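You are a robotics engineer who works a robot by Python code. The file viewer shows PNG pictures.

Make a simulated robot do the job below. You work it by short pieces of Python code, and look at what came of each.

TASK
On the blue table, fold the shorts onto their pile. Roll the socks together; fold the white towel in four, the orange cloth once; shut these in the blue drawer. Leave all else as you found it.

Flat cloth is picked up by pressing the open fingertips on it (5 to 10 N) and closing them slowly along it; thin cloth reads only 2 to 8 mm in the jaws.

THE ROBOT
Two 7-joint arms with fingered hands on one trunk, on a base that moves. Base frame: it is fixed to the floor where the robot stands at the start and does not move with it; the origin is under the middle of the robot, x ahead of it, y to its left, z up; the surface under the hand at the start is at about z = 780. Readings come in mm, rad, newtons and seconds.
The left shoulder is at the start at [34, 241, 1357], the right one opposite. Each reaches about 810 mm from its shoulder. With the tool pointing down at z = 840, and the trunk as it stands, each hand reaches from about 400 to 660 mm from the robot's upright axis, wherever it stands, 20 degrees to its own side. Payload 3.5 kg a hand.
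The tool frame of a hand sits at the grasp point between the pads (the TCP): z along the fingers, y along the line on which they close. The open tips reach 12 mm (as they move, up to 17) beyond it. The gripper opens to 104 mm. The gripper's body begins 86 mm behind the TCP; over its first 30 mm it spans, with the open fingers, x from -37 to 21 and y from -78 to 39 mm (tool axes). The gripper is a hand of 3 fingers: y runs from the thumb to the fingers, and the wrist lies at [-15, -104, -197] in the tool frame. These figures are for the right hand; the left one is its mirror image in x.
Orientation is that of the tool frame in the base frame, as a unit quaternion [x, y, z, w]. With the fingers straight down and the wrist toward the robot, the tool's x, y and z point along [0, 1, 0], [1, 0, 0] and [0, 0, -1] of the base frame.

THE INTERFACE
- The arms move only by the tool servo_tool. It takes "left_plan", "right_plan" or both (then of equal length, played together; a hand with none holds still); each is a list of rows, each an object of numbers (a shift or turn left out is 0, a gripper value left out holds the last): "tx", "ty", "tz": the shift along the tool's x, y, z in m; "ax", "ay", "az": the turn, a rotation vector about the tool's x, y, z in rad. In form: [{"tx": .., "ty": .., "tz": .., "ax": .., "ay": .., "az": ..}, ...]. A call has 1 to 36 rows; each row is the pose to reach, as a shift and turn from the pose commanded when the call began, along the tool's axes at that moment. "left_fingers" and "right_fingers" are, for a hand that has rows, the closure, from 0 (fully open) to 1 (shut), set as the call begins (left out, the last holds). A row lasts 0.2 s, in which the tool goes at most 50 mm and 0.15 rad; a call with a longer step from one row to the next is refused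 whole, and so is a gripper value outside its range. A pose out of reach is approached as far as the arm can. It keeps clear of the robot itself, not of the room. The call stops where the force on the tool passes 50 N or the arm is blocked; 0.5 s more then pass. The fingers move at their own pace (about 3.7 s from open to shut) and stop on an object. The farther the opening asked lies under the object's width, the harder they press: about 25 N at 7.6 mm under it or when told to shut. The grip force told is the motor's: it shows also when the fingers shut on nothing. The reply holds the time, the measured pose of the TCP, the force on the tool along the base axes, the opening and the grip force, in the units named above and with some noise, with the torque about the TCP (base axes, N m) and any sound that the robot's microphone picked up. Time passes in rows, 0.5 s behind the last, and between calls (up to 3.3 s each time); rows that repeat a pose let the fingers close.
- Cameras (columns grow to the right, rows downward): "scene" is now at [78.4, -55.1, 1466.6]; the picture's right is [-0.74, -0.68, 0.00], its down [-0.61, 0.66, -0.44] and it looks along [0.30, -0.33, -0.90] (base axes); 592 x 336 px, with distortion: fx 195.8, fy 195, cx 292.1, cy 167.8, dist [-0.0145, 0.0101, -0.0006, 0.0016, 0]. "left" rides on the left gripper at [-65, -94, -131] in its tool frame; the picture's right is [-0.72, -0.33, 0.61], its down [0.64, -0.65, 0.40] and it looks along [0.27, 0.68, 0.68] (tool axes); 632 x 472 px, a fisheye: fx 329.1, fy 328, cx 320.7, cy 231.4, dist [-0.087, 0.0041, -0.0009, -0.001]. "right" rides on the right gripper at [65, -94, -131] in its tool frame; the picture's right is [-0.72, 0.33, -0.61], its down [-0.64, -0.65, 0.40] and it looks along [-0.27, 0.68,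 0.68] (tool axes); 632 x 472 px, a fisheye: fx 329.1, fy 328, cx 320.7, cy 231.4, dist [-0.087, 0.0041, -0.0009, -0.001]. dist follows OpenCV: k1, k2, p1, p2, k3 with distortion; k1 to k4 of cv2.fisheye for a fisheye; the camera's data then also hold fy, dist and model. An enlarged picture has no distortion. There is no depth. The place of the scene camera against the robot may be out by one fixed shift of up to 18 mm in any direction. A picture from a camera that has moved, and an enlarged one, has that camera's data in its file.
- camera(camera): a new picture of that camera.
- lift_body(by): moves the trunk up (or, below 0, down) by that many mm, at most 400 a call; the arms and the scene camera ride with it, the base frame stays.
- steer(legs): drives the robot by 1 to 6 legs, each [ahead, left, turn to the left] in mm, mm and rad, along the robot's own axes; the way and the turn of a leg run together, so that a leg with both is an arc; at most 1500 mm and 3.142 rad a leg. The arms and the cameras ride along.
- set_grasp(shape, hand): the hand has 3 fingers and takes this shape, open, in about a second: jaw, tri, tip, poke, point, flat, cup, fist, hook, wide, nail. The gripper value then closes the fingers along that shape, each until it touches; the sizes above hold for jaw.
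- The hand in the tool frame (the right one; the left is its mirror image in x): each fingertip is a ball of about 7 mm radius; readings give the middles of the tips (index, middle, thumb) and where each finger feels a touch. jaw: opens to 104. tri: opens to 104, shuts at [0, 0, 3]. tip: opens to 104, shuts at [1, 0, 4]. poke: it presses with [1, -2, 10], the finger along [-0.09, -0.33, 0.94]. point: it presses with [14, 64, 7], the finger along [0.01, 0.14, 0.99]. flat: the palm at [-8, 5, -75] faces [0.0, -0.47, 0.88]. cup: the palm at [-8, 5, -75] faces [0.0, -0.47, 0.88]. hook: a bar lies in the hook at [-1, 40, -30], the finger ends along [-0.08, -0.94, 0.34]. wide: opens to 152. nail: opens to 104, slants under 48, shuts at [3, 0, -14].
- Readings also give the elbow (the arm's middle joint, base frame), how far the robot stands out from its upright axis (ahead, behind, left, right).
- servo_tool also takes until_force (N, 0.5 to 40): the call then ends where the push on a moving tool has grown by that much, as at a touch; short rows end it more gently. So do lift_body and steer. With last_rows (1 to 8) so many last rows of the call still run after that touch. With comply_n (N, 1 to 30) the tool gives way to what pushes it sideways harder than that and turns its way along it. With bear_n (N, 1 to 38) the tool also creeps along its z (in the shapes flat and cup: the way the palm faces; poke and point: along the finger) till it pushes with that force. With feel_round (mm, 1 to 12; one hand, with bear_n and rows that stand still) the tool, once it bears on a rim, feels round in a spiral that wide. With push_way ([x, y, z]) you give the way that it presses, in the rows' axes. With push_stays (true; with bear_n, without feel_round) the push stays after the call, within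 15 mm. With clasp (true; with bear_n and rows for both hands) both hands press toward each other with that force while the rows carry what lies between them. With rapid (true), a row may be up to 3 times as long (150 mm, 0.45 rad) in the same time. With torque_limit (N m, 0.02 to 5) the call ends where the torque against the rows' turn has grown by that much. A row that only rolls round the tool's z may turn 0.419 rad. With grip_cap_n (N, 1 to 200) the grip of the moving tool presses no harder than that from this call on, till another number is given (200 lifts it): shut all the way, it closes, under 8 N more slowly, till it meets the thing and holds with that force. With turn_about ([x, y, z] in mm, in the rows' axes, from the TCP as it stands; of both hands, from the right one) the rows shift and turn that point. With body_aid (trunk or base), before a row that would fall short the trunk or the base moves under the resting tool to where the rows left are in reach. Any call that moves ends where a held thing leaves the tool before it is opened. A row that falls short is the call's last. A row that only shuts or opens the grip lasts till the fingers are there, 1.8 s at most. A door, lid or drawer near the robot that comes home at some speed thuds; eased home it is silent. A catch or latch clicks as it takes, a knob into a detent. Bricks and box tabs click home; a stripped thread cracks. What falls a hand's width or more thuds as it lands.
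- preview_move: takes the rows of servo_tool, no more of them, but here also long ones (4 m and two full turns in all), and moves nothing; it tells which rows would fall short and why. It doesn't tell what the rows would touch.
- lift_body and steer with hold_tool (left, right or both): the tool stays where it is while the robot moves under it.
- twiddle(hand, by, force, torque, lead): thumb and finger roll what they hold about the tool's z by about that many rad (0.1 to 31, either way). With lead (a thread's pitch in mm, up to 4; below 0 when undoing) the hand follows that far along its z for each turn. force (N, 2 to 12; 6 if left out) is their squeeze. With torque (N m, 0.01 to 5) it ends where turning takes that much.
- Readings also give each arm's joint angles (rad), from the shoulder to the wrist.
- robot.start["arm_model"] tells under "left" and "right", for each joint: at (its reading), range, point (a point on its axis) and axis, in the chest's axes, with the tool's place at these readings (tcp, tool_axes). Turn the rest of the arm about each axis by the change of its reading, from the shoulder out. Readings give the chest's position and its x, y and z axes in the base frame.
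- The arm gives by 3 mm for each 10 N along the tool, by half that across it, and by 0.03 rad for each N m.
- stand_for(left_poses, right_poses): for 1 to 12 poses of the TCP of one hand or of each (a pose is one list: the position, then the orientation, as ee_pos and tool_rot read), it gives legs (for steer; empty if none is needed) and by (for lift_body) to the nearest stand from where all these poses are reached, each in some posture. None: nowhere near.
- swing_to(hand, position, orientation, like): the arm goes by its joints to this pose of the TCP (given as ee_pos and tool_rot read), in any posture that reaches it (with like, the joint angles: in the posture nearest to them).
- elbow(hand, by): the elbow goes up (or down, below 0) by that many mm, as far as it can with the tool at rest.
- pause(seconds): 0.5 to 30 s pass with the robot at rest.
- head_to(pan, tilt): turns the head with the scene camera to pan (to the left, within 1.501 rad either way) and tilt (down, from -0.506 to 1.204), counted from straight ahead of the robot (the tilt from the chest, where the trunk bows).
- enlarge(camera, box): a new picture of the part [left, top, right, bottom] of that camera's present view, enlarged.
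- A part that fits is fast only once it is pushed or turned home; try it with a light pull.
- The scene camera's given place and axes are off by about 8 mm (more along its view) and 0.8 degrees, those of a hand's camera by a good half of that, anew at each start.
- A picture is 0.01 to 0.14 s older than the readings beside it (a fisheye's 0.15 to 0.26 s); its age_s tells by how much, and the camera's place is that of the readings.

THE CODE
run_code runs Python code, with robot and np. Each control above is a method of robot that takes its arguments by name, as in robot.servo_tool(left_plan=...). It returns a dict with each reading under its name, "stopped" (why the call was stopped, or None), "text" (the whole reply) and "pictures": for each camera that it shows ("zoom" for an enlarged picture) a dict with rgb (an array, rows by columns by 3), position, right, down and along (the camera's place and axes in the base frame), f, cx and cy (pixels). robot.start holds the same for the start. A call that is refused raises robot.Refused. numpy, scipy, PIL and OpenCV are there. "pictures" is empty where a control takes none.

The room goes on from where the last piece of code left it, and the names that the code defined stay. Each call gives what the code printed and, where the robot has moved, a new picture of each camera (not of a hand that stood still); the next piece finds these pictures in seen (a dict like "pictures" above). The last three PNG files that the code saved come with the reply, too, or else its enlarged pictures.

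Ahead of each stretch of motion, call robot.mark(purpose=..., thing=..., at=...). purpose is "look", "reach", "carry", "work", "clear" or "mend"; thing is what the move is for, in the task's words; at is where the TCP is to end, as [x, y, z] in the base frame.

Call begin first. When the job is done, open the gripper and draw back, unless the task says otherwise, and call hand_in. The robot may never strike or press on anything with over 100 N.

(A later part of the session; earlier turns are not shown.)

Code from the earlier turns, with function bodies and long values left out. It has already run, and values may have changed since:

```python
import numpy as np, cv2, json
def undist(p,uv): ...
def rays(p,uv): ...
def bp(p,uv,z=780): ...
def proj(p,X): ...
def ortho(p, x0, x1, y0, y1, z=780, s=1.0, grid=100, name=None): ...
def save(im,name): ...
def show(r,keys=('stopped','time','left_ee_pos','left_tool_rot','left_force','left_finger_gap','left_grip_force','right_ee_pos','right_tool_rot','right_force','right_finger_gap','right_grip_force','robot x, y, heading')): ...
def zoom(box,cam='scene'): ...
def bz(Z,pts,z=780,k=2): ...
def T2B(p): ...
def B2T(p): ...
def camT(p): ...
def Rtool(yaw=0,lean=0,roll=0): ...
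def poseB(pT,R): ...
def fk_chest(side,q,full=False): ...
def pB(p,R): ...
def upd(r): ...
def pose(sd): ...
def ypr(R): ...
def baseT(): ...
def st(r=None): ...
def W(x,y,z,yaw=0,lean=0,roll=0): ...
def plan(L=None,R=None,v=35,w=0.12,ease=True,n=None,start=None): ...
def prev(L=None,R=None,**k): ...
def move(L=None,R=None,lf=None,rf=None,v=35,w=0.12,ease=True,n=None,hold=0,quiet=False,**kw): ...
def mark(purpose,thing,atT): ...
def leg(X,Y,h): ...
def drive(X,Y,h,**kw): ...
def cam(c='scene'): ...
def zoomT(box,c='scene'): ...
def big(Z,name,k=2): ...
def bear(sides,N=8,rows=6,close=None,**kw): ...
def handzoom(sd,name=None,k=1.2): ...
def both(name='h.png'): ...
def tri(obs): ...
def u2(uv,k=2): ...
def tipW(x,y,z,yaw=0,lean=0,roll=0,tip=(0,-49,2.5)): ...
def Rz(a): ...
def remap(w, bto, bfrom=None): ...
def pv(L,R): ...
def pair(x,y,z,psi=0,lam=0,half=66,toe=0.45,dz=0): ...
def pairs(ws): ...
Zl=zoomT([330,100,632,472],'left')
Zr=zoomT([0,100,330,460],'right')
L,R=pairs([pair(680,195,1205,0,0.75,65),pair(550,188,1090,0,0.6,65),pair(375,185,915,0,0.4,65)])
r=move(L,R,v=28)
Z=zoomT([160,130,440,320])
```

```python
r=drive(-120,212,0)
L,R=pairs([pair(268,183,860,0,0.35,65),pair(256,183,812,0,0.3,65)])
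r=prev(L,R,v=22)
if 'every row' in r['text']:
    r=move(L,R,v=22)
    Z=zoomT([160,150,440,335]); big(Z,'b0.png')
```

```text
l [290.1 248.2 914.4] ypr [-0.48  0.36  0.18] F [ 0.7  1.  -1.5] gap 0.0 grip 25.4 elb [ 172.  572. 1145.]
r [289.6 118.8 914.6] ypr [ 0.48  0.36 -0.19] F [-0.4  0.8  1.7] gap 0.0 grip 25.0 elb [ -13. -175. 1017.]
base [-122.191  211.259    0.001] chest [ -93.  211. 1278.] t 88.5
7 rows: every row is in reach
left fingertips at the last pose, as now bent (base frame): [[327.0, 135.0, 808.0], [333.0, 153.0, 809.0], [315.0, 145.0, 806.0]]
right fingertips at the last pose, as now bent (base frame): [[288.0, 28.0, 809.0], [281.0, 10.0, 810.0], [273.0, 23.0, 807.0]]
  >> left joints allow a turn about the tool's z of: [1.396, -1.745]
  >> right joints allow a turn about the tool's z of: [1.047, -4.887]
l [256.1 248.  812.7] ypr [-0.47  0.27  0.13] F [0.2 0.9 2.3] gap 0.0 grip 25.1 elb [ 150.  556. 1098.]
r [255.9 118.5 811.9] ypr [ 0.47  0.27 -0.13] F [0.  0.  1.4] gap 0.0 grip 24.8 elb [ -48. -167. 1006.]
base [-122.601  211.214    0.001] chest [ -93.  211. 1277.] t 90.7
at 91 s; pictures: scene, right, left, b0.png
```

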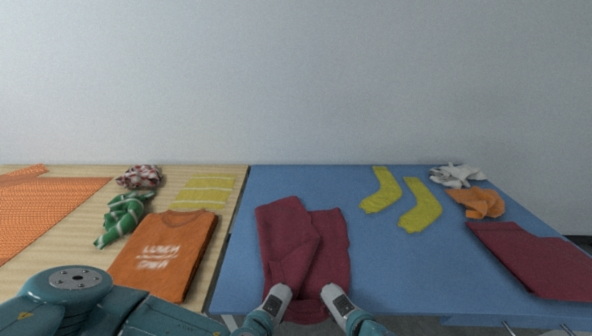

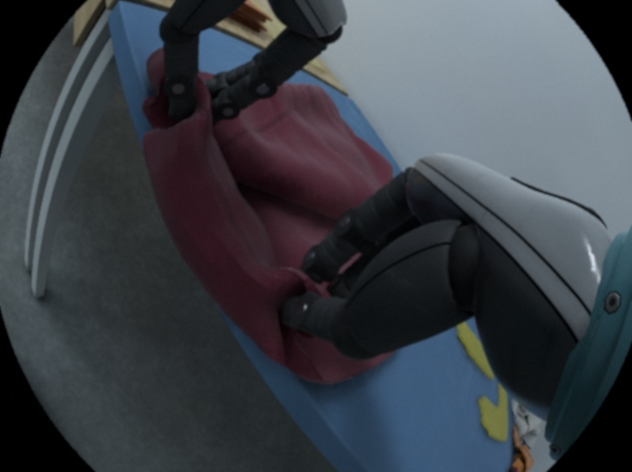

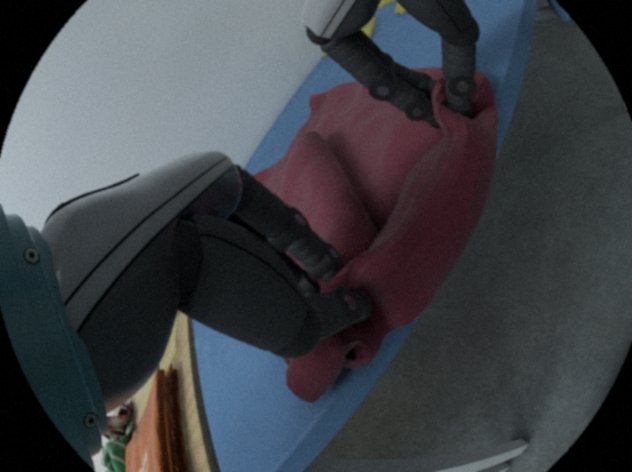

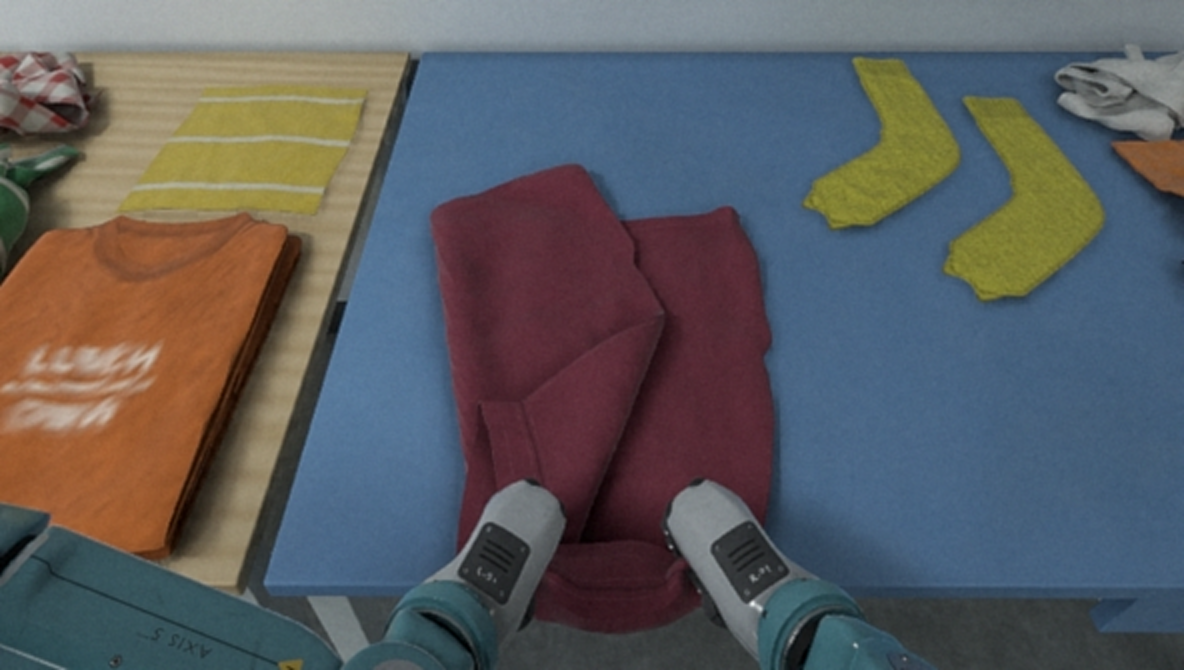

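```python
L,R=pairs([pair(235,183,812,0,0.25,65)])
r=move(L,R,lf=0.45,rf=0.45,n=8)
r=drive(-210,211,0)
L,R=pairs([pair(175,183,880,0,0.2,110)])
r=move(L,R,v=30)
Z=zoomT([180,150,420,335]); big(Z,'b0.png')
```

```text
>> left joints allow a turn about the tool's z of: [1.396, -1.571]
  >> right joints allow a turn about the tool's z of: [1.047, -4.887]
l [235.1 247.5 811.2] ypr [-0.47  0.22  0.11] F [ 0.5  1.2 -0.7] gap 57.8 grip 0.0 elb [ 147.  558. 1096.]
r [235.2 117.2 811.4] ypr [ 0.46  0.22 -0.11] F [-0.   0.1  1.1] gap 56.6 grip 0.0 elb [ -54. -171. 1010.]
base [-122.601  211.214    0.001] chest [ -93.  211. 1278.] t 92.7
l [148.  247.3 811.5] ypr [-0.47  0.22  0.11] F [ 0.3  0.6 -0.8] gap 57.8 grip 0.1 elb [  60.  558. 1096.]
r [148.  117.1 811.6] ypr [ 0.46  0.22 -0.11] F [-0.3  0.2  1.8] gap 56.6 grip 0.0 elb [-141. -172. 1010.]
base [-206.381  214.735   -0.01 ] chest [-181.  211. 1278.] t 94.1
  >> left joints allow a turn about the tool's z of: [1.222, -1.047]
  >> right joints allow a turn about the tool's z of: [1.571, -4.887]
l [175.6 293.  880. ] ypr [-0.46  0.18  0.09] F [ 0.1  0.5 -0.5] gap 57.8 grip 0.1 elb [  68.  613. 1156.]
r [175.1  73.2 879.7] ypr [ 0.46  0.18 -0.09] F [-0.4  0.4  0.4] gap 56.6 grip 0.1 elb [-107. -217. 1044.]
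base [-206.791  214.689   -0.01 ] chest [-180.  211. 1278.] t 95.7
at 96 s; pictures: scene, right, left, b0.png
```

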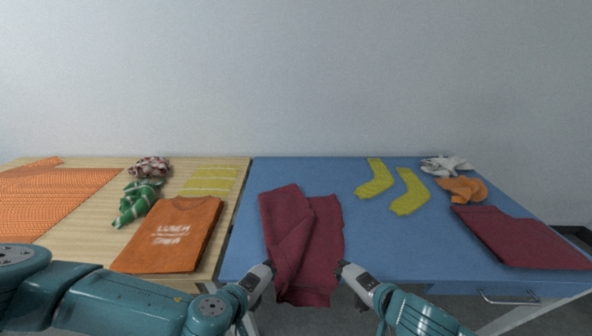

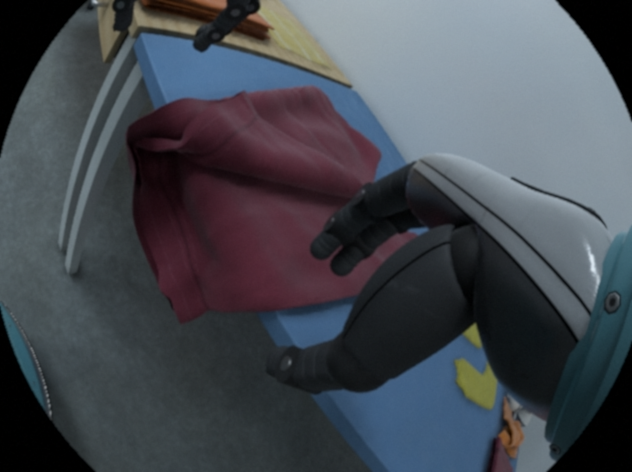

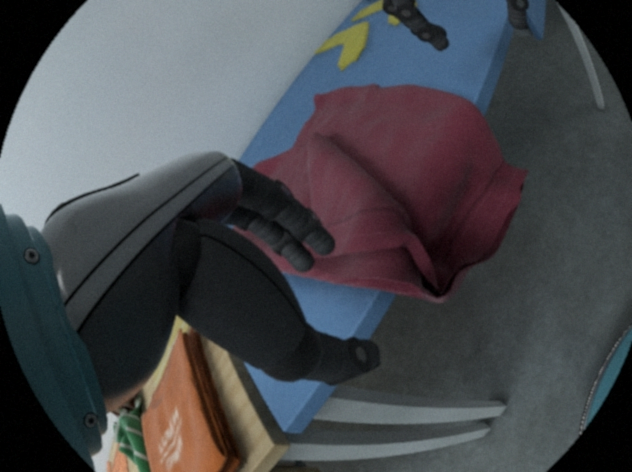

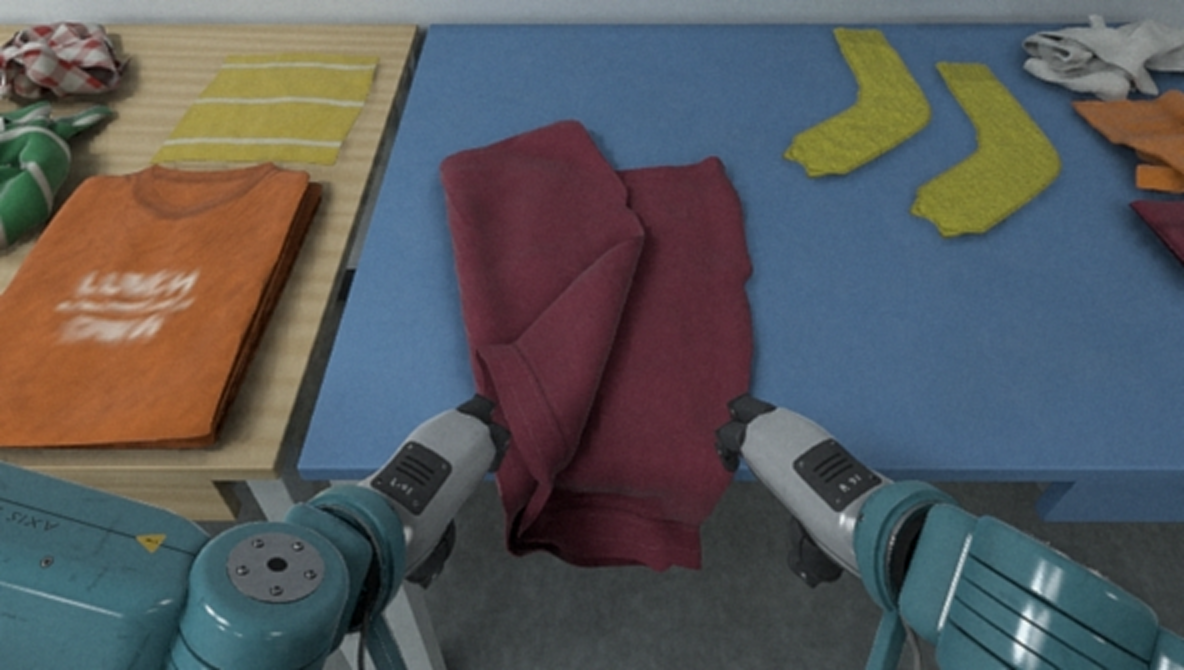

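```python
Za=zoomT([245,175,355,240]); big(Za,'b0.png')
ortho(Z,130,800,-100,450,s=1.4,z=790,name='o1.png',grid=50)
Zl=zoomT([230,60,540,320],'left'); Zr=zoomT([100,60,400,330],'right')
save(np.hstack([Zl['rgb'],Zr['rgb']]),'b1.png')
```

```text
at 96 s; pictures: b0.png, o1.png, b1.png
```

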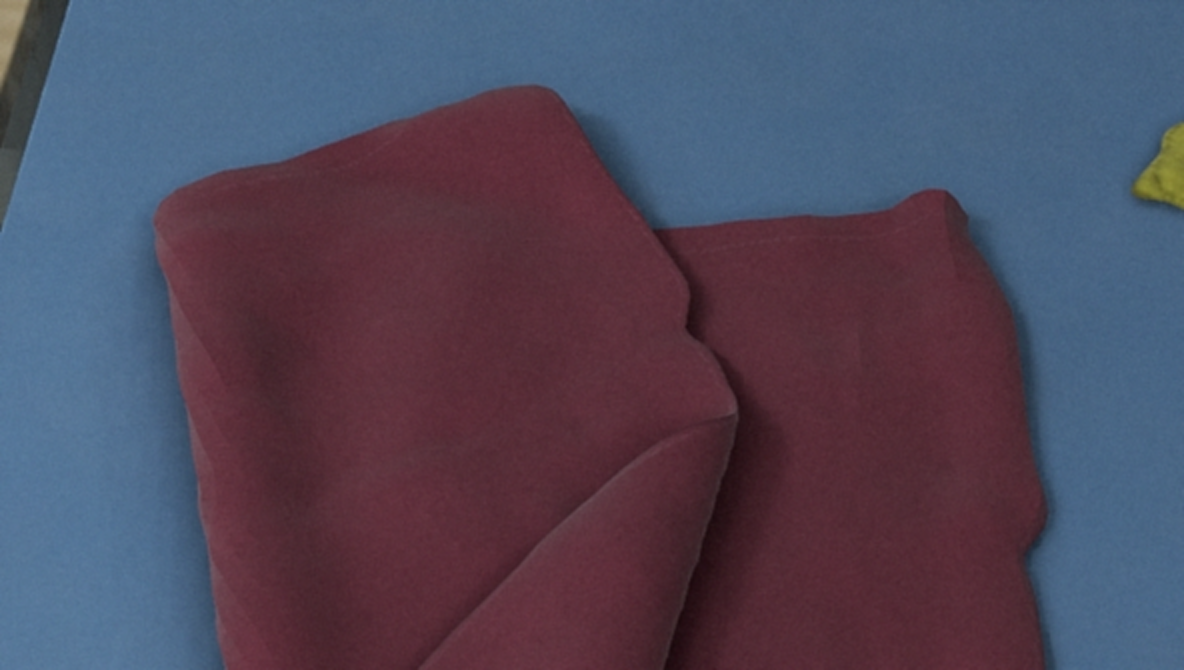

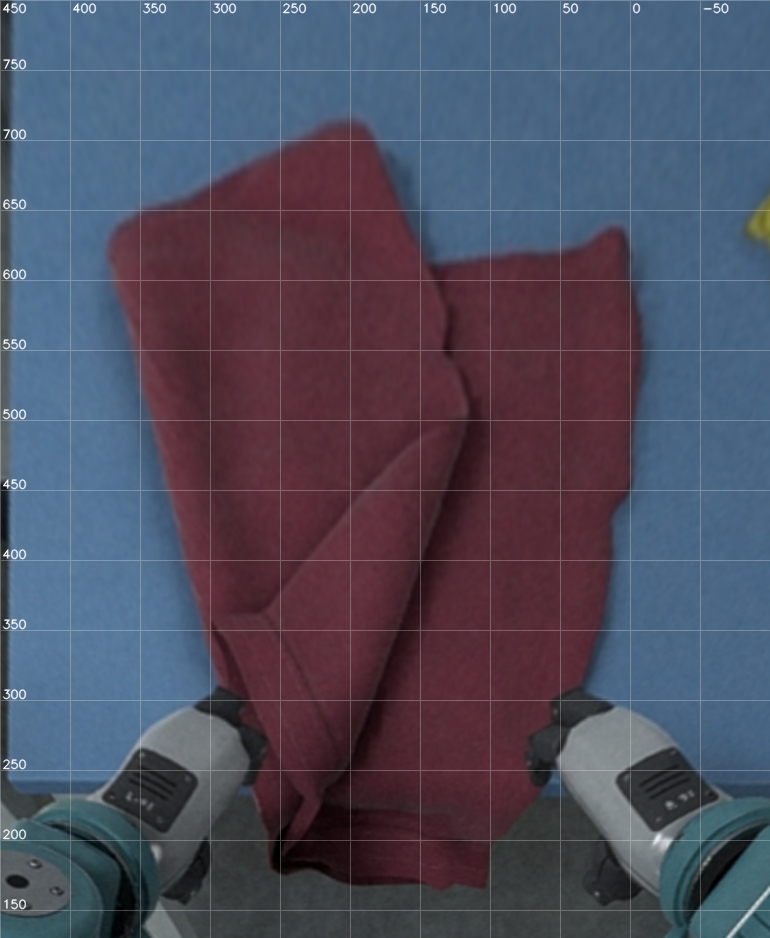

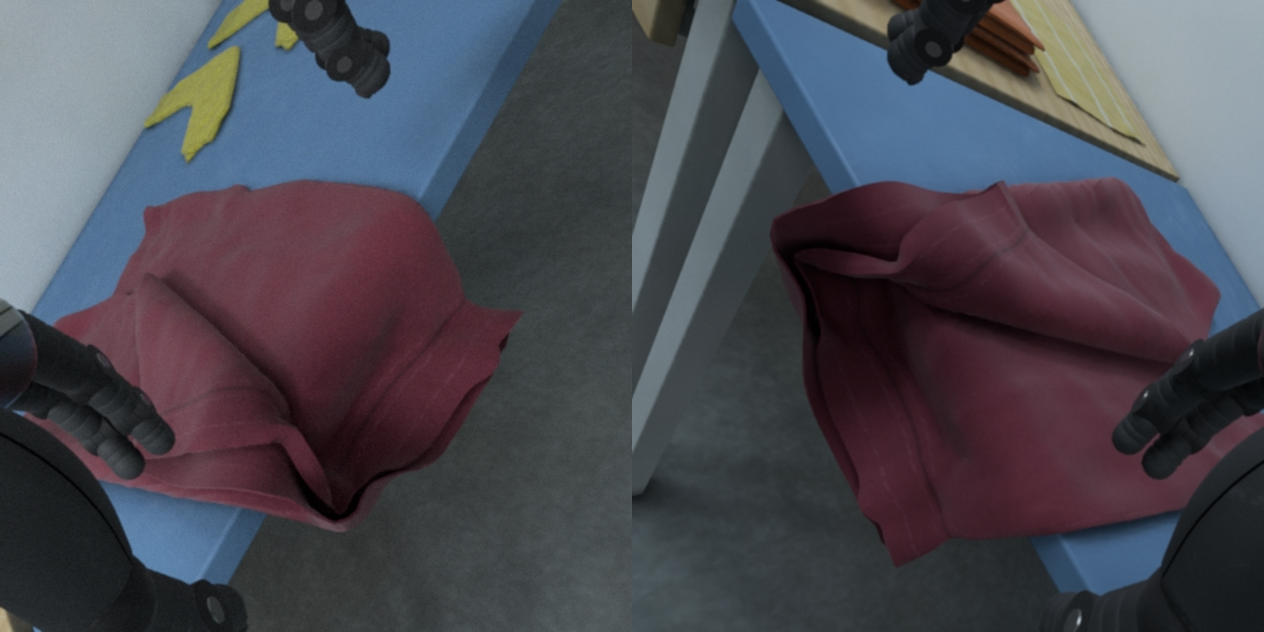

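```python
print('bottom waist corner',tri([(Zl,[521,313]),(Zr,[895-632,565])]),tri([(Zl,[521,313]),(Zr,[895-632,565]),(Z,u2([700,568]))]))
print('seam end of band',tri([(Zl,[466,303]),(Zr,[947-632,537])]))
print('waist centre',tri([(Zl,[345,528]),(Zr,[772-632,225])]))
print('top waist corner',tri([(Z,u2([478,347])),(Zr,[1002-632,183])]))
print('top diag fold end',tri([(Z,u2([644,236])),(Zl,[148,274])]))
print('bottom hem corner',tri([(Z,u2([716,158])),(Zl,[146,207])]))
```

```text
bottom waist corner (array([188.2,  97.2, 714.7]), [0.2, 0.2]) (array([191. ,  94.3, 711.6]), [1.3, 3.1, 3.9])
seam end of band (array([217.2,  96.4, 723.7]), [0.9, 0.9])
waist centre (array([172.6, 262.2, 787.6]), [0.8, 0.8])
top waist corner (array([338.9, 297.3, 813.7]), [5.3, 5.3])
top diag fold end (array([487.3, 120.5, 807.8]), [2.1, 2.1])
bottom hem corner (array([616.8,  12.7, 806.2]), [0.1, 0.1])
at 96 s; pictures: none, as the robot has not moved
```

```python
mark('mend','the shorts',[655,205,800])
r=drive(-35,150,-0.15)
L=[W(640,215,950,-0.8)]; R=[W(560,30,950,0.3)]
r=prev(L,R,v=45)
if 'every row' in r['text']:
    r=move(L,R,v=45,lf=0.5,rf=0.85)
    r=upd(robot.lift_body(by=-170,hold_tool='both')); st(r)
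```

```text
l [354.4 174.3 879.8] ypr [-0.6   0.18  0.09] F [ 0.2  0.7 -0.4] gap 57.8 grip 0.1 elb [ 292.  506. 1156.]
r [323.1 -43.2 879.9] ypr [ 0.32  0.18 -0.09] F [-0.5 -0.2  1.5] gap 56.6 grip 0.0 elb [   2. -290. 1044.]
base [-33.484 144.276  -0.141] chest [  -9.  143. 1278.] t 97.7
9 rows: every row is in reach
left fingertips at the last pose, as now bent (base frame): [[683.0, -56.0, 946.0], [699.0, -50.0, 946.0], [660.0, 12.0, 947.0]]
right fingertips at the last pose, as now bent (base frame): [[570.0, -163.0, 946.0], [571.0, -180.0, 946.0], [499.0, -165.0, 947.0]]
  >> left joints allow a turn about the tool's z of: [0.175, 0.0]
  >> right joints allow a turn about the tool's z of: [1.396, -0.873]
l [640.1 215.2 950. ] ypr [-0.8 -0.  -0. ] F [-0.2  0.2  0.1] gap 50.9 grip 0.0 elb [ 342.  424. 1233.]
r [560.2  30.  950.3] ypr [ 0.3 -0.  -0. ] F [-0.1 -0.3  0.3] gap 15.6 grip 0.0 elb [ 223. -149. 1108.]
base [-33.004 144.135  -0.141] chest [  -9.  143. 1278.] t 100.0
l [640.3 215.  950.2] ypr [-0.8  0.  -0. ] F [0.2 0.4 0. ] gap 50.9 grip 0.0 elb [ 368.  483. 1175.]
r [560.4  29.3 950.9] ypr [ 0.3  0.  -0. ] F [ 0.2 -0.3  0.1] gap 15.6 grip 0.0 elb [ 297. -171.  987.]
base [-33.004 144.135  -0.141] chest [  41.  136. 1109.] t 103.3
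at 103 s; pictures: scene, right, left
```

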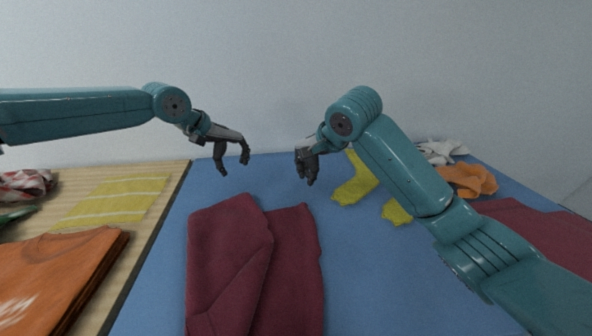

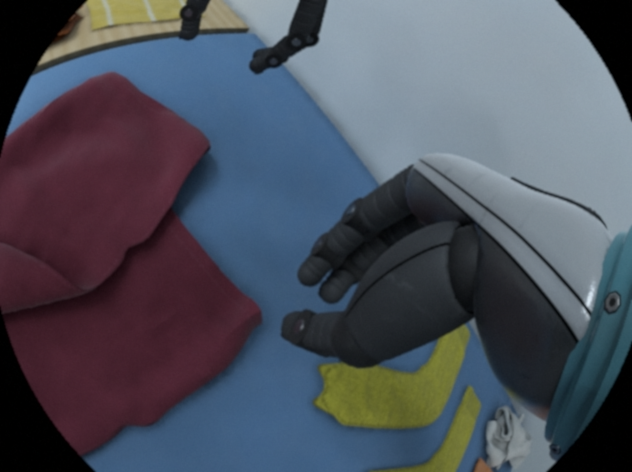

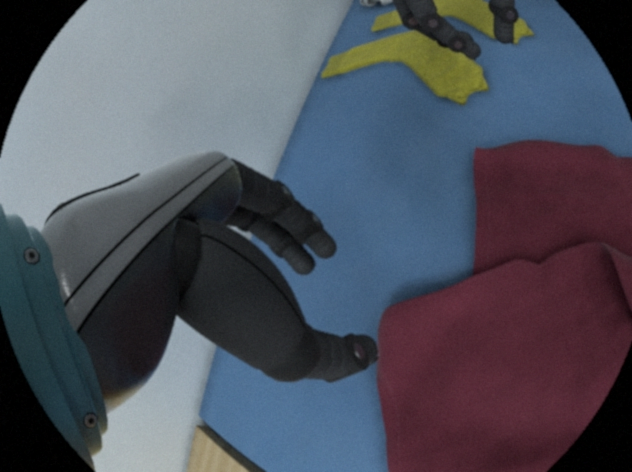

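```python
PL=camT(seen['left']); PR=camT(seen['right'])
print('top leg corner',tri([(PL,[383,310]),(PR,[209,146])]),'notch',tri([(PL,[538,263]),(PR,[127,252])]),'bottom corner',tri([(PL,[477,149]),(PR,[261,315])]))
save(np.hstack([ortho(PL,450,780,-50,400,z=800,s=1.5,grid=50),ortho(PR,450,780,-50,400,z=800,s=1.5,grid=50)]),'o1.png')
Zr=zoomT([100,80,290,340],'right'); big(Zr,'b0.png',1.3)
```

```text
top leg corner (array([686.8, 199.4, 805.1]), [2.3, 2.3]) notch (array([540.8, 139.2, 786.4]), [1.2, 1.2]) bottom corner (array([612.1,  14.7, 802.1]), [1.3, 1.3])
at 103 s; pictures: o1.png, b0.png
```

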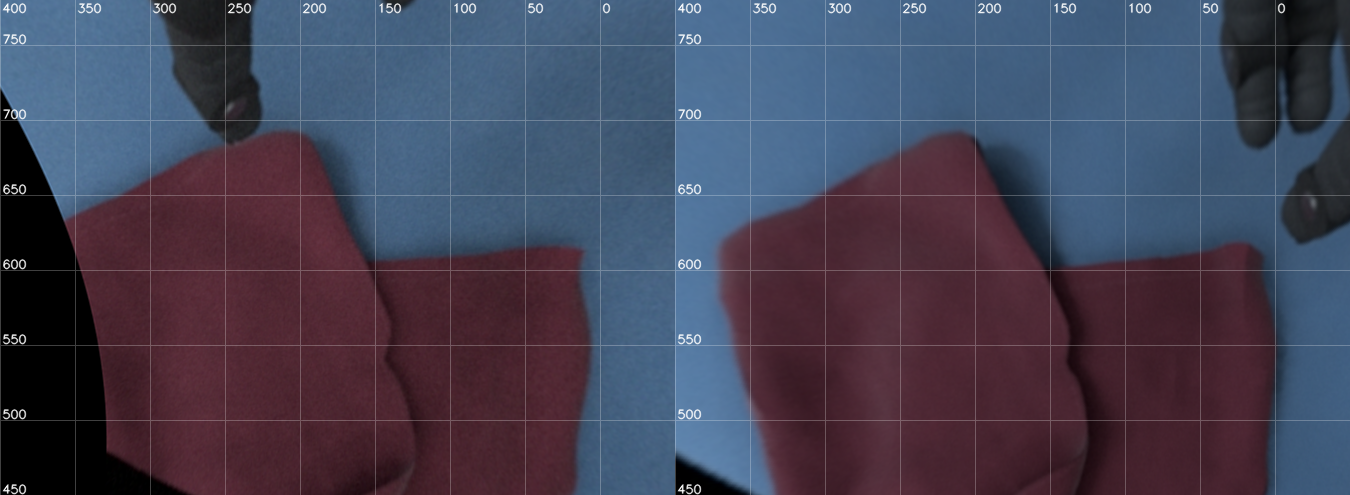

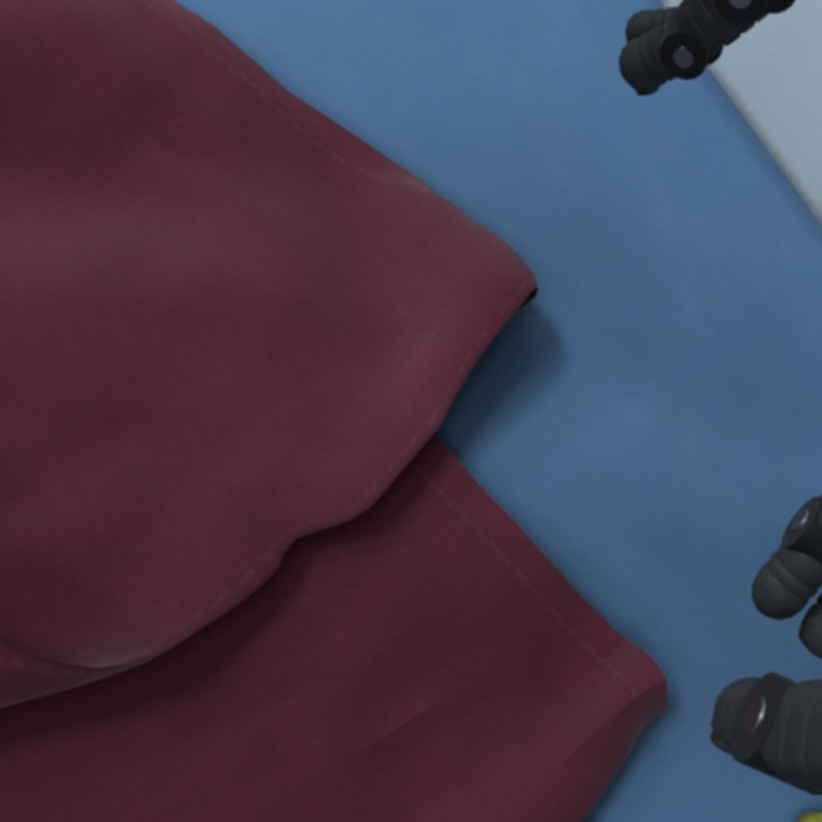

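```python
r=move([W(630,204,815,-0.8)],[W(578,45,812,0.3)],v=35)
r=bear(['left','right'],7,rows=9)
r=bear(['left'],8,rows=11,close=1.0)
r=move([W(640,195,880,-0.8)],None,v=25)
def slide(sd,d,N=6,v=15,**kw):
    p,R=pose(sd); pl=plan(**{sd[0].upper():[(p+np.array([d[0],d[1],0.]),R)]},v=v)
    r=upd(robot.servo_tool(**pl,bear_n=N,**kw)); st(r); return r
mark('mend','the shorts',[660,35,795])
r=slide('right',(82,-8),6)
Z=zoomT([150,150,400,335]); big(Z,'b0.png')
```

```text
>> left joints allow a turn about the tool's z of: [0.0, 0.0]
  >> right joints allow a turn about the tool's z of: [1.571, -1.222]
l [629.6 204.  814.5] ypr [-0.8  0.  -0. ] F [-0.1  0.2  0.4] gap 50.9 grip 0.1 elb [ 382.  471. 1117.]
r [577.5  45.5 811.1] ypr [0.3 0.  0. ] F [0.6 0.  0.7] gap 15.6 grip 0.0 elb [ 270. -167.  934.]
base [-33.004 144.135  -0.141] chest [  42.  136. 1107.] t 105.2
  >> left_mean force: [0.01, 0.31, 1.49]
  >> right_mean force: [0.16, -0.36, 0.92]
  >> left joints allow a turn about the tool's z of: [0.0, 0.0]
  >> right joints allow a turn about the tool's z of: [1.571, -1.222]
l [630.2 203.4 795.1] ypr [-0.8 -0.  -0. ] F [0.  0.2 6.4] gap 51.7 grip 0.0 elb [ 384.  466. 1104.]
r [576.8  45.7 794.5] ypr [0.3 0.  0. ] F [ 0.5 -0.6  2.5] gap 15.6 grip 0.1 elb [ 266. -167.  927.]
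base [-33.004 144.135  -0.141] chest [  41.  136. 1107.] t 107.3
  >> left_mean force: [-2.18, 2.14, 7.73]
  >> right_mean force: [0.27, -0.49, 1.41]
  >> left joints allow a turn about the tool's z of: [0.0, 0.0]
l [629.1 203.9 794.6] ypr [-0.8 -0.  -0. ] F [-2.7  0.7  7.6] gap 0.0 grip 25.1 elb [ 383.  467. 1104.]
r [576.9  45.5 794.3] ypr [0.3 0.  0. ] F [ 0.3 -0.3  1.5] gap 12.2 grip 0.2 elb [ 266. -167.  927.]
base [-33.004 144.135  -0.141] chest [  41.  136. 1107.] t 112.0
  >> left joints allow a turn about the tool's z of: [0.873, -2.094]
l [639.9 195.5 875.5] ypr [-0.8 -0.  -0. ] F [-1.3  0.5 -1. ] gap 0.0 grip 24.4 elb [ 381.  467. 1140.]
r [577.4  45.5 794.2] ypr [0.3 0.  0. ] F [ 0.3 -0.3  1.9] gap 12.2 grip 0.7 elb [ 265. -166.  928.]
base [-33.004 144.135  -0.141] chest [  41.  136. 1108.] t 113.6
  >> right joints allow a turn about the tool's z of: [0.873, -0.349]
l [639.8 195.7 875.5] ypr [-0.8 -0.   0. ] F [-0.5  0.4 -0.8] gap 0.0 grip 25.4 elb [ 381.  467. 1140.]
r [658.5  38.  793.4] ypr [0.3  0.   0.01] F [-2.3  0.3  6.4] gap 12.2 grip 0.4 elb [ 304. -112.  983.]
base [-33.004 144.135  -0.141] chest [  41.  136. 1108.] t 115.8
at 116 s; pictures: scene, right, left, b0.png
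```

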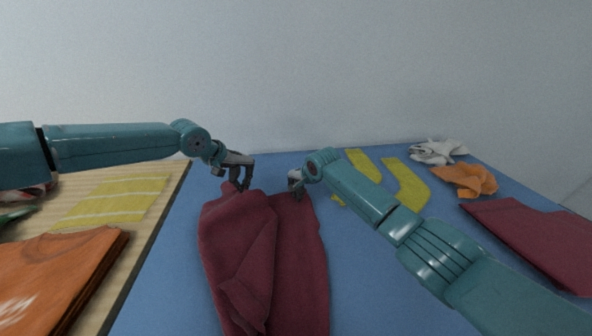

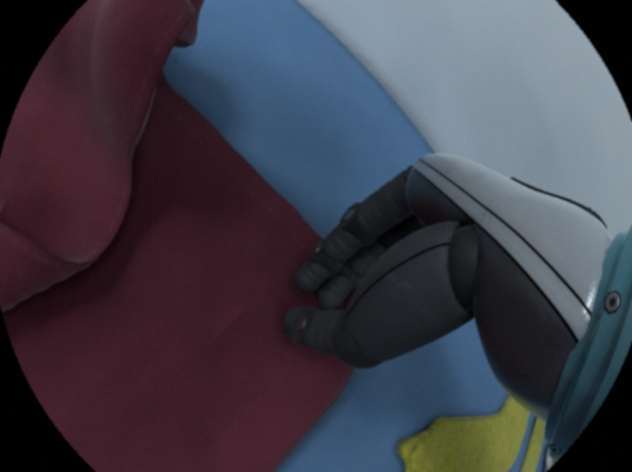

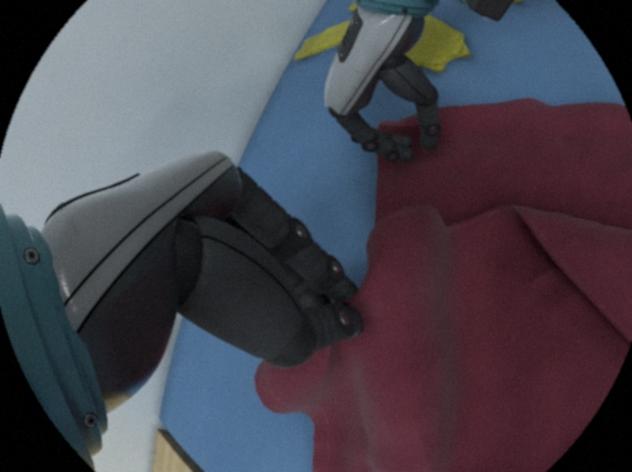

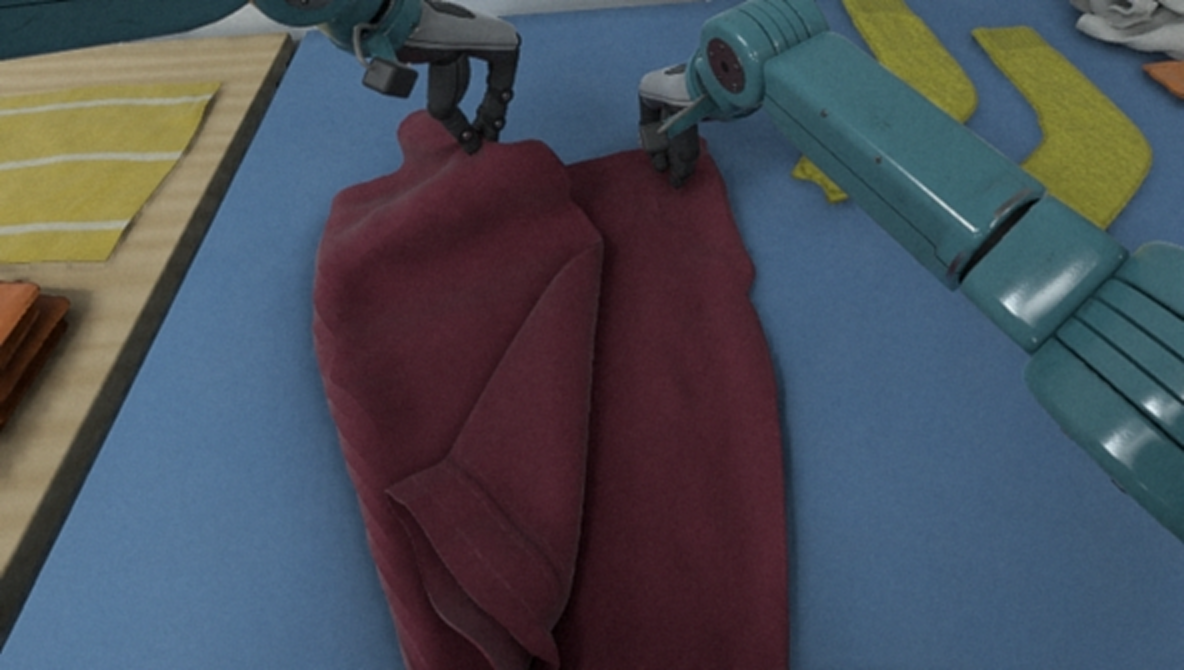

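```python
mark('mend','the shorts',[600,45,810])
L=[W(648,180,895,-0.82),W(660,120,900,-0.9),W(660,55,890,-1.0)]
R=[W(645,15,840,0.3),W(560,-90,890,0.3),W(440,-150,910,0.3)]
r=prev(L,R,v=35)
if 'every row' in r['text']:
    r=move(L,R,v=35,rf=0.5)
    r=upd(robot.head_to(pan=0.1,tilt=0.85))
    Z=zoomT([170,70,460,335]); big(Z,'b0.png')
    ortho(Z,130,800,-100,450,s=1.4,z=790,name='o1.png',grid=50);
```

```text
12 rows: every row is in reach
left fingertips at the last pose, as now bent (base frame): [[632.0, -177.0, 888.0], [647.0, -174.0, 887.0], [635.0, -162.0, 888.0]]
right fingertips at the last pose, as now bent (base frame): [[372.0, -289.0, 905.0], [371.0, -306.0, 906.0], [348.0, -293.0, 907.0]]
  >> left joints allow a turn about the tool's z of: [0.175, -1.396]
  >> right joints allow a turn about the tool's z of: [2.443, -3.316]
l [660.5  54.8 890.1] ypr [-1.  0.  0.] F [-0.5  0.3 -0.5] gap 0.0 grip 25.0 elb [ 395.  321. 1109.]
r [ 440.4 -150.2  908.8] ypr [ 0.3  0.  -0. ] F [ 0.5 -0.1  0.1] gap 52.1 grip 0.0 elb [ 156. -338.  958.]
base [-33.004 144.135  -0.141] chest [  42.  136. 1107.] t 118.7
at 120 s; pictures: scene, right, left, b0.png, o1.png
```

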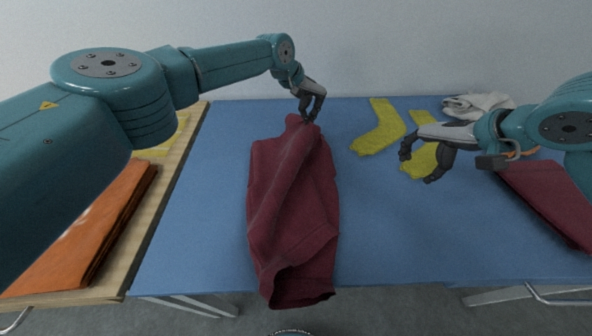

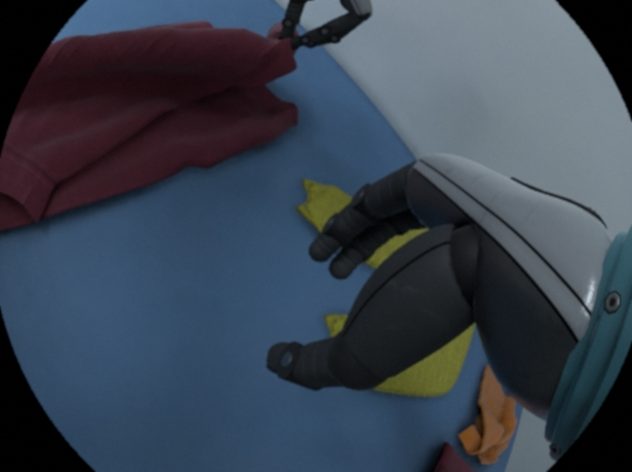

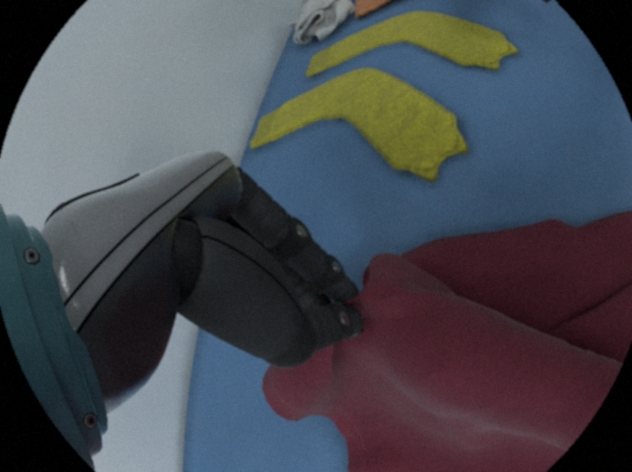

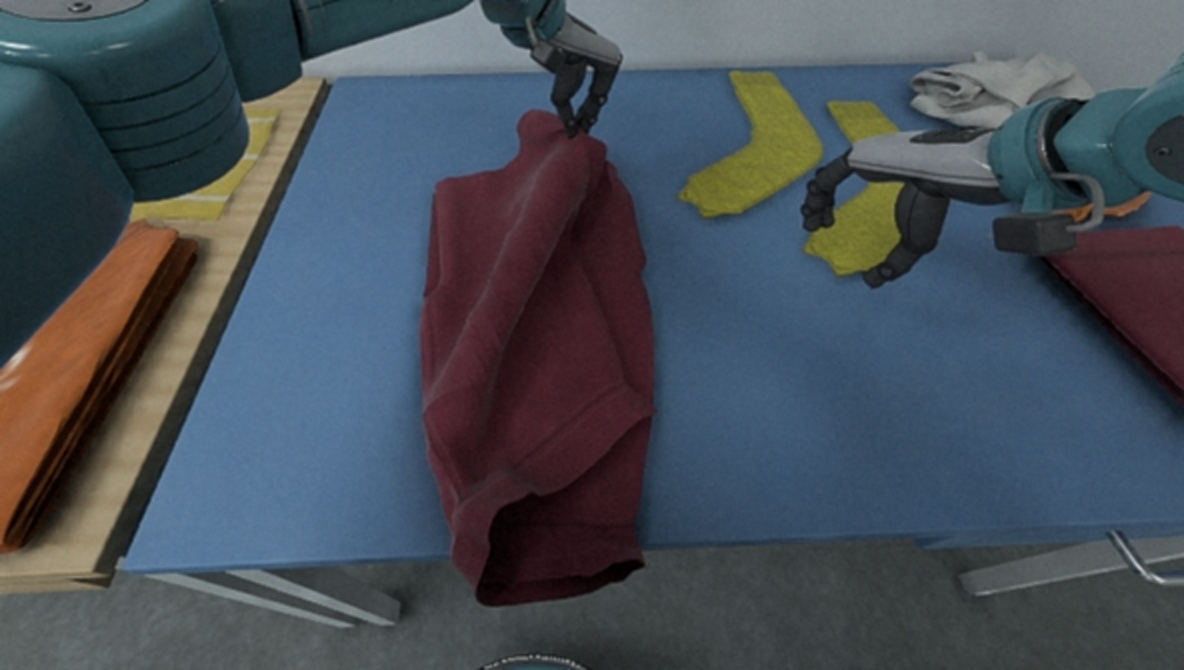

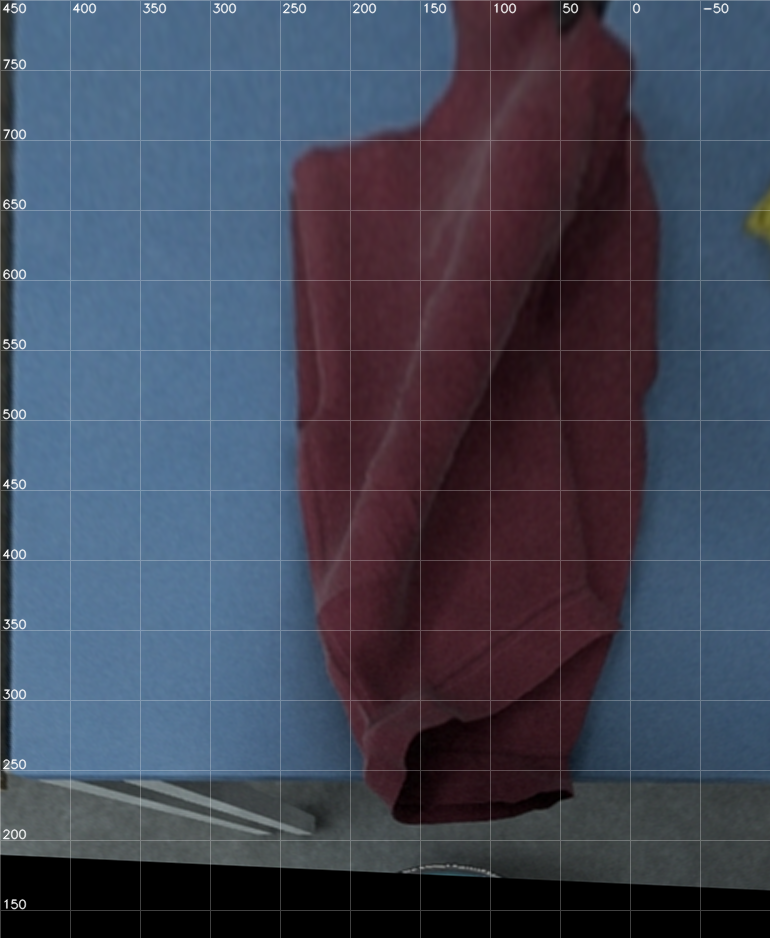

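```python
r=move([W(640,50,850,-1.0),W(598,52,812,-1.0)],None,v=22)
r=move([W(598,50,815,-1.0)],None,lf=0.45,n=6)
mark('clear','the shorts',[560,250,900])
r=move([W(595,70,870,-0.95),W(540,290,915,-0.6)],None,v=40)
Z=zoomT([170,70,460,335]); big(Z,'b0.png')
ortho(Z,130,800,-100,450,s=1.4,z=790,name='o1.png',grid=50);
```

```text
>> left joints allow a turn about the tool's z of: [0.698, 0.0]
l [597.9  51.1 812.6] ypr [-1.  0.  0.] F [0.6 0.  0.9] gap 0.0 grip 24.8 elb [ 398.  361. 1102.]
r [ 440.9 -149.8  908.7] ypr [ 0.3 -0.  -0. ] F [ 0.6 -0.4  0.4] gap 52.1 grip 0.1 elb [ 155. -337.  959.]
base [-33.004 144.135  -0.141] chest [  41.  136. 1109.] t 121.8
  >> left joints allow a turn about the tool's z of: [0.524, 0.0]
l [598.5  50.1 814.9] ypr [-1.   -0.   -0.01] F [-0.1  0.2 -0.3] gap 57.4 grip 0.1 elb [ 398.  360. 1101.]
r [ 440.9 -149.9  908.7] ypr [ 0.3 -0.  -0. ] F [ 0.4 -0.4  0.6] gap 52.1 grip 0.1 elb [ 155. -337.  959.]
base [-33.004 144.135  -0.141] chest [  41.  136. 1109.] t 124.2
  >> left joints allow a turn about the tool's z of: [3.142, -2.967]
l [539.9 290.2 916.1] ypr [-0.6  0.   0. ] F [ 0.2  0.2 -0.2] gap 57.4 grip 0.0 elb [ 301.  582. 1173.]
r [ 440.7 -150.1  908.9] ypr [ 0.3 -0.  -0. ] F [0.7 0.2 1.1] gap 52.1 grip 0.2 elb [ 156. -338.  959.]
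base [-32.969 144.041  -0.141] chest [  42.  136. 1107.] t 126.9
at 127 s; pictures: scene, left, b0.png, o1.png
```

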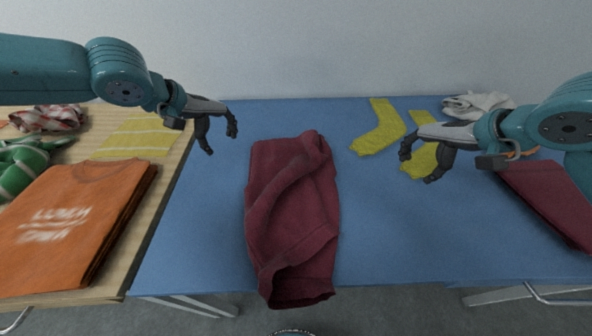

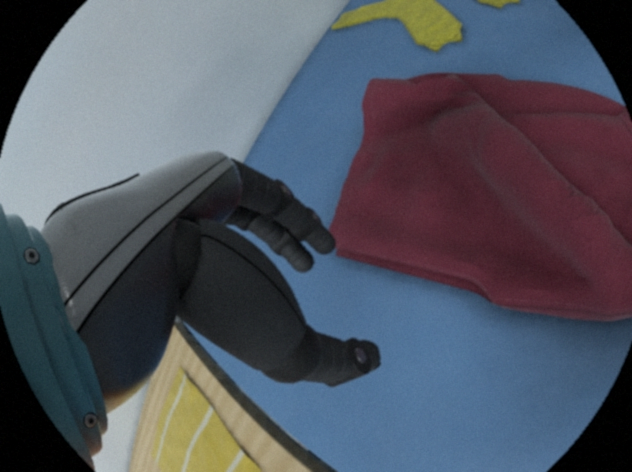

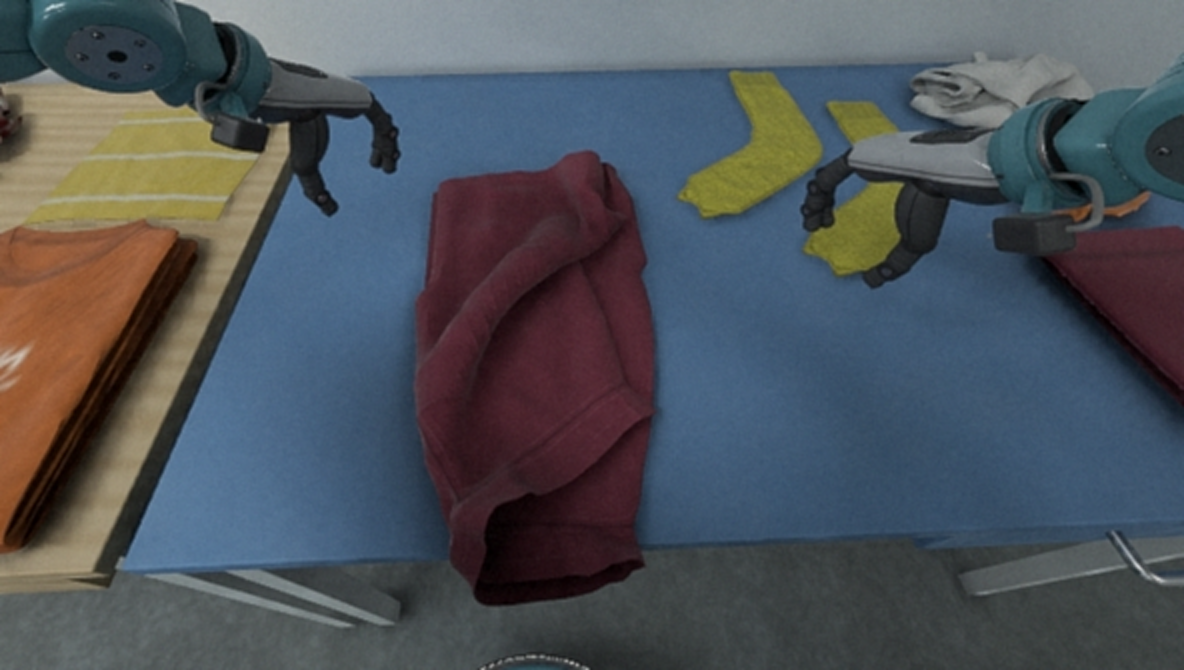

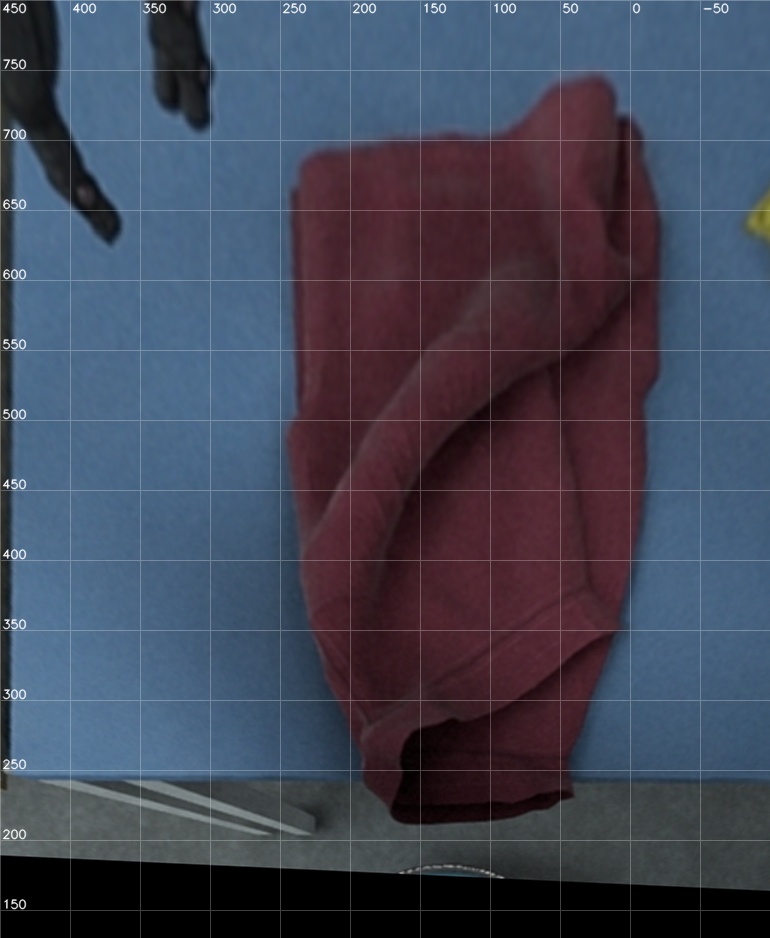

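```python
mark('mend','the shorts',[335,45,820])
r=drive(-205,120,0.0)
R=[W(290,10,880,0.45,0.5)]
r=prev(None,R,v=40)
if 'every row' in r['text']:
    r=move(None,R,v=40)
    Z=zoomT([200,70,400,250]); big(Z,'b0.png')
    Zr=zoomT([130,130,380,400],'right'); big(Zr,'b1.png',1.3)
```

```text
l [341.4 346.5 915.7] ypr [-0.46 -0.    0.  ] F [-0.2  0.2 -0.5] gap 57.4 grip 0.1 elb [  63.  602. 1173.]
r [ 306.5 -102.8  908.9] ypr [ 0.44 -0.   -0.  ] F [0.6 0.  0.4] gap 52.1 grip 0.1 elb [  51. -330.  959.]
base [-205.584  122.211   -0.002] chest [-130.  123. 1107.] t 128.7
7 rows: every row is in reach
right fingertips at the last pose, as now bent (base frame): [[306.0, -83.0, 892.0], [307.0, -100.0, 892.0], [247.0, -94.0, 861.0]]
  >> right joints allow a turn about the tool's z of: [1.571, -5.236]
l [341.1 346.6 915.4] ypr [-0.46 -0.    0.  ] F [-0.5  0.1 -0.1] gap 57.4 grip 0.0 elb [  63.  602. 1173.]
r [290.2  10.  879.5] ypr [ 0.45  0.5  -0.  ] F [-0.2 -0.1  0.9] gap 52.1 grip 0.0 elb [ -12. -289.  874.]
base [-205.691  121.638    0.003] chest [-130.  123. 1107.] t 131.1
at 131 s; pictures: scene, right, left, b0.png, b1.png
```

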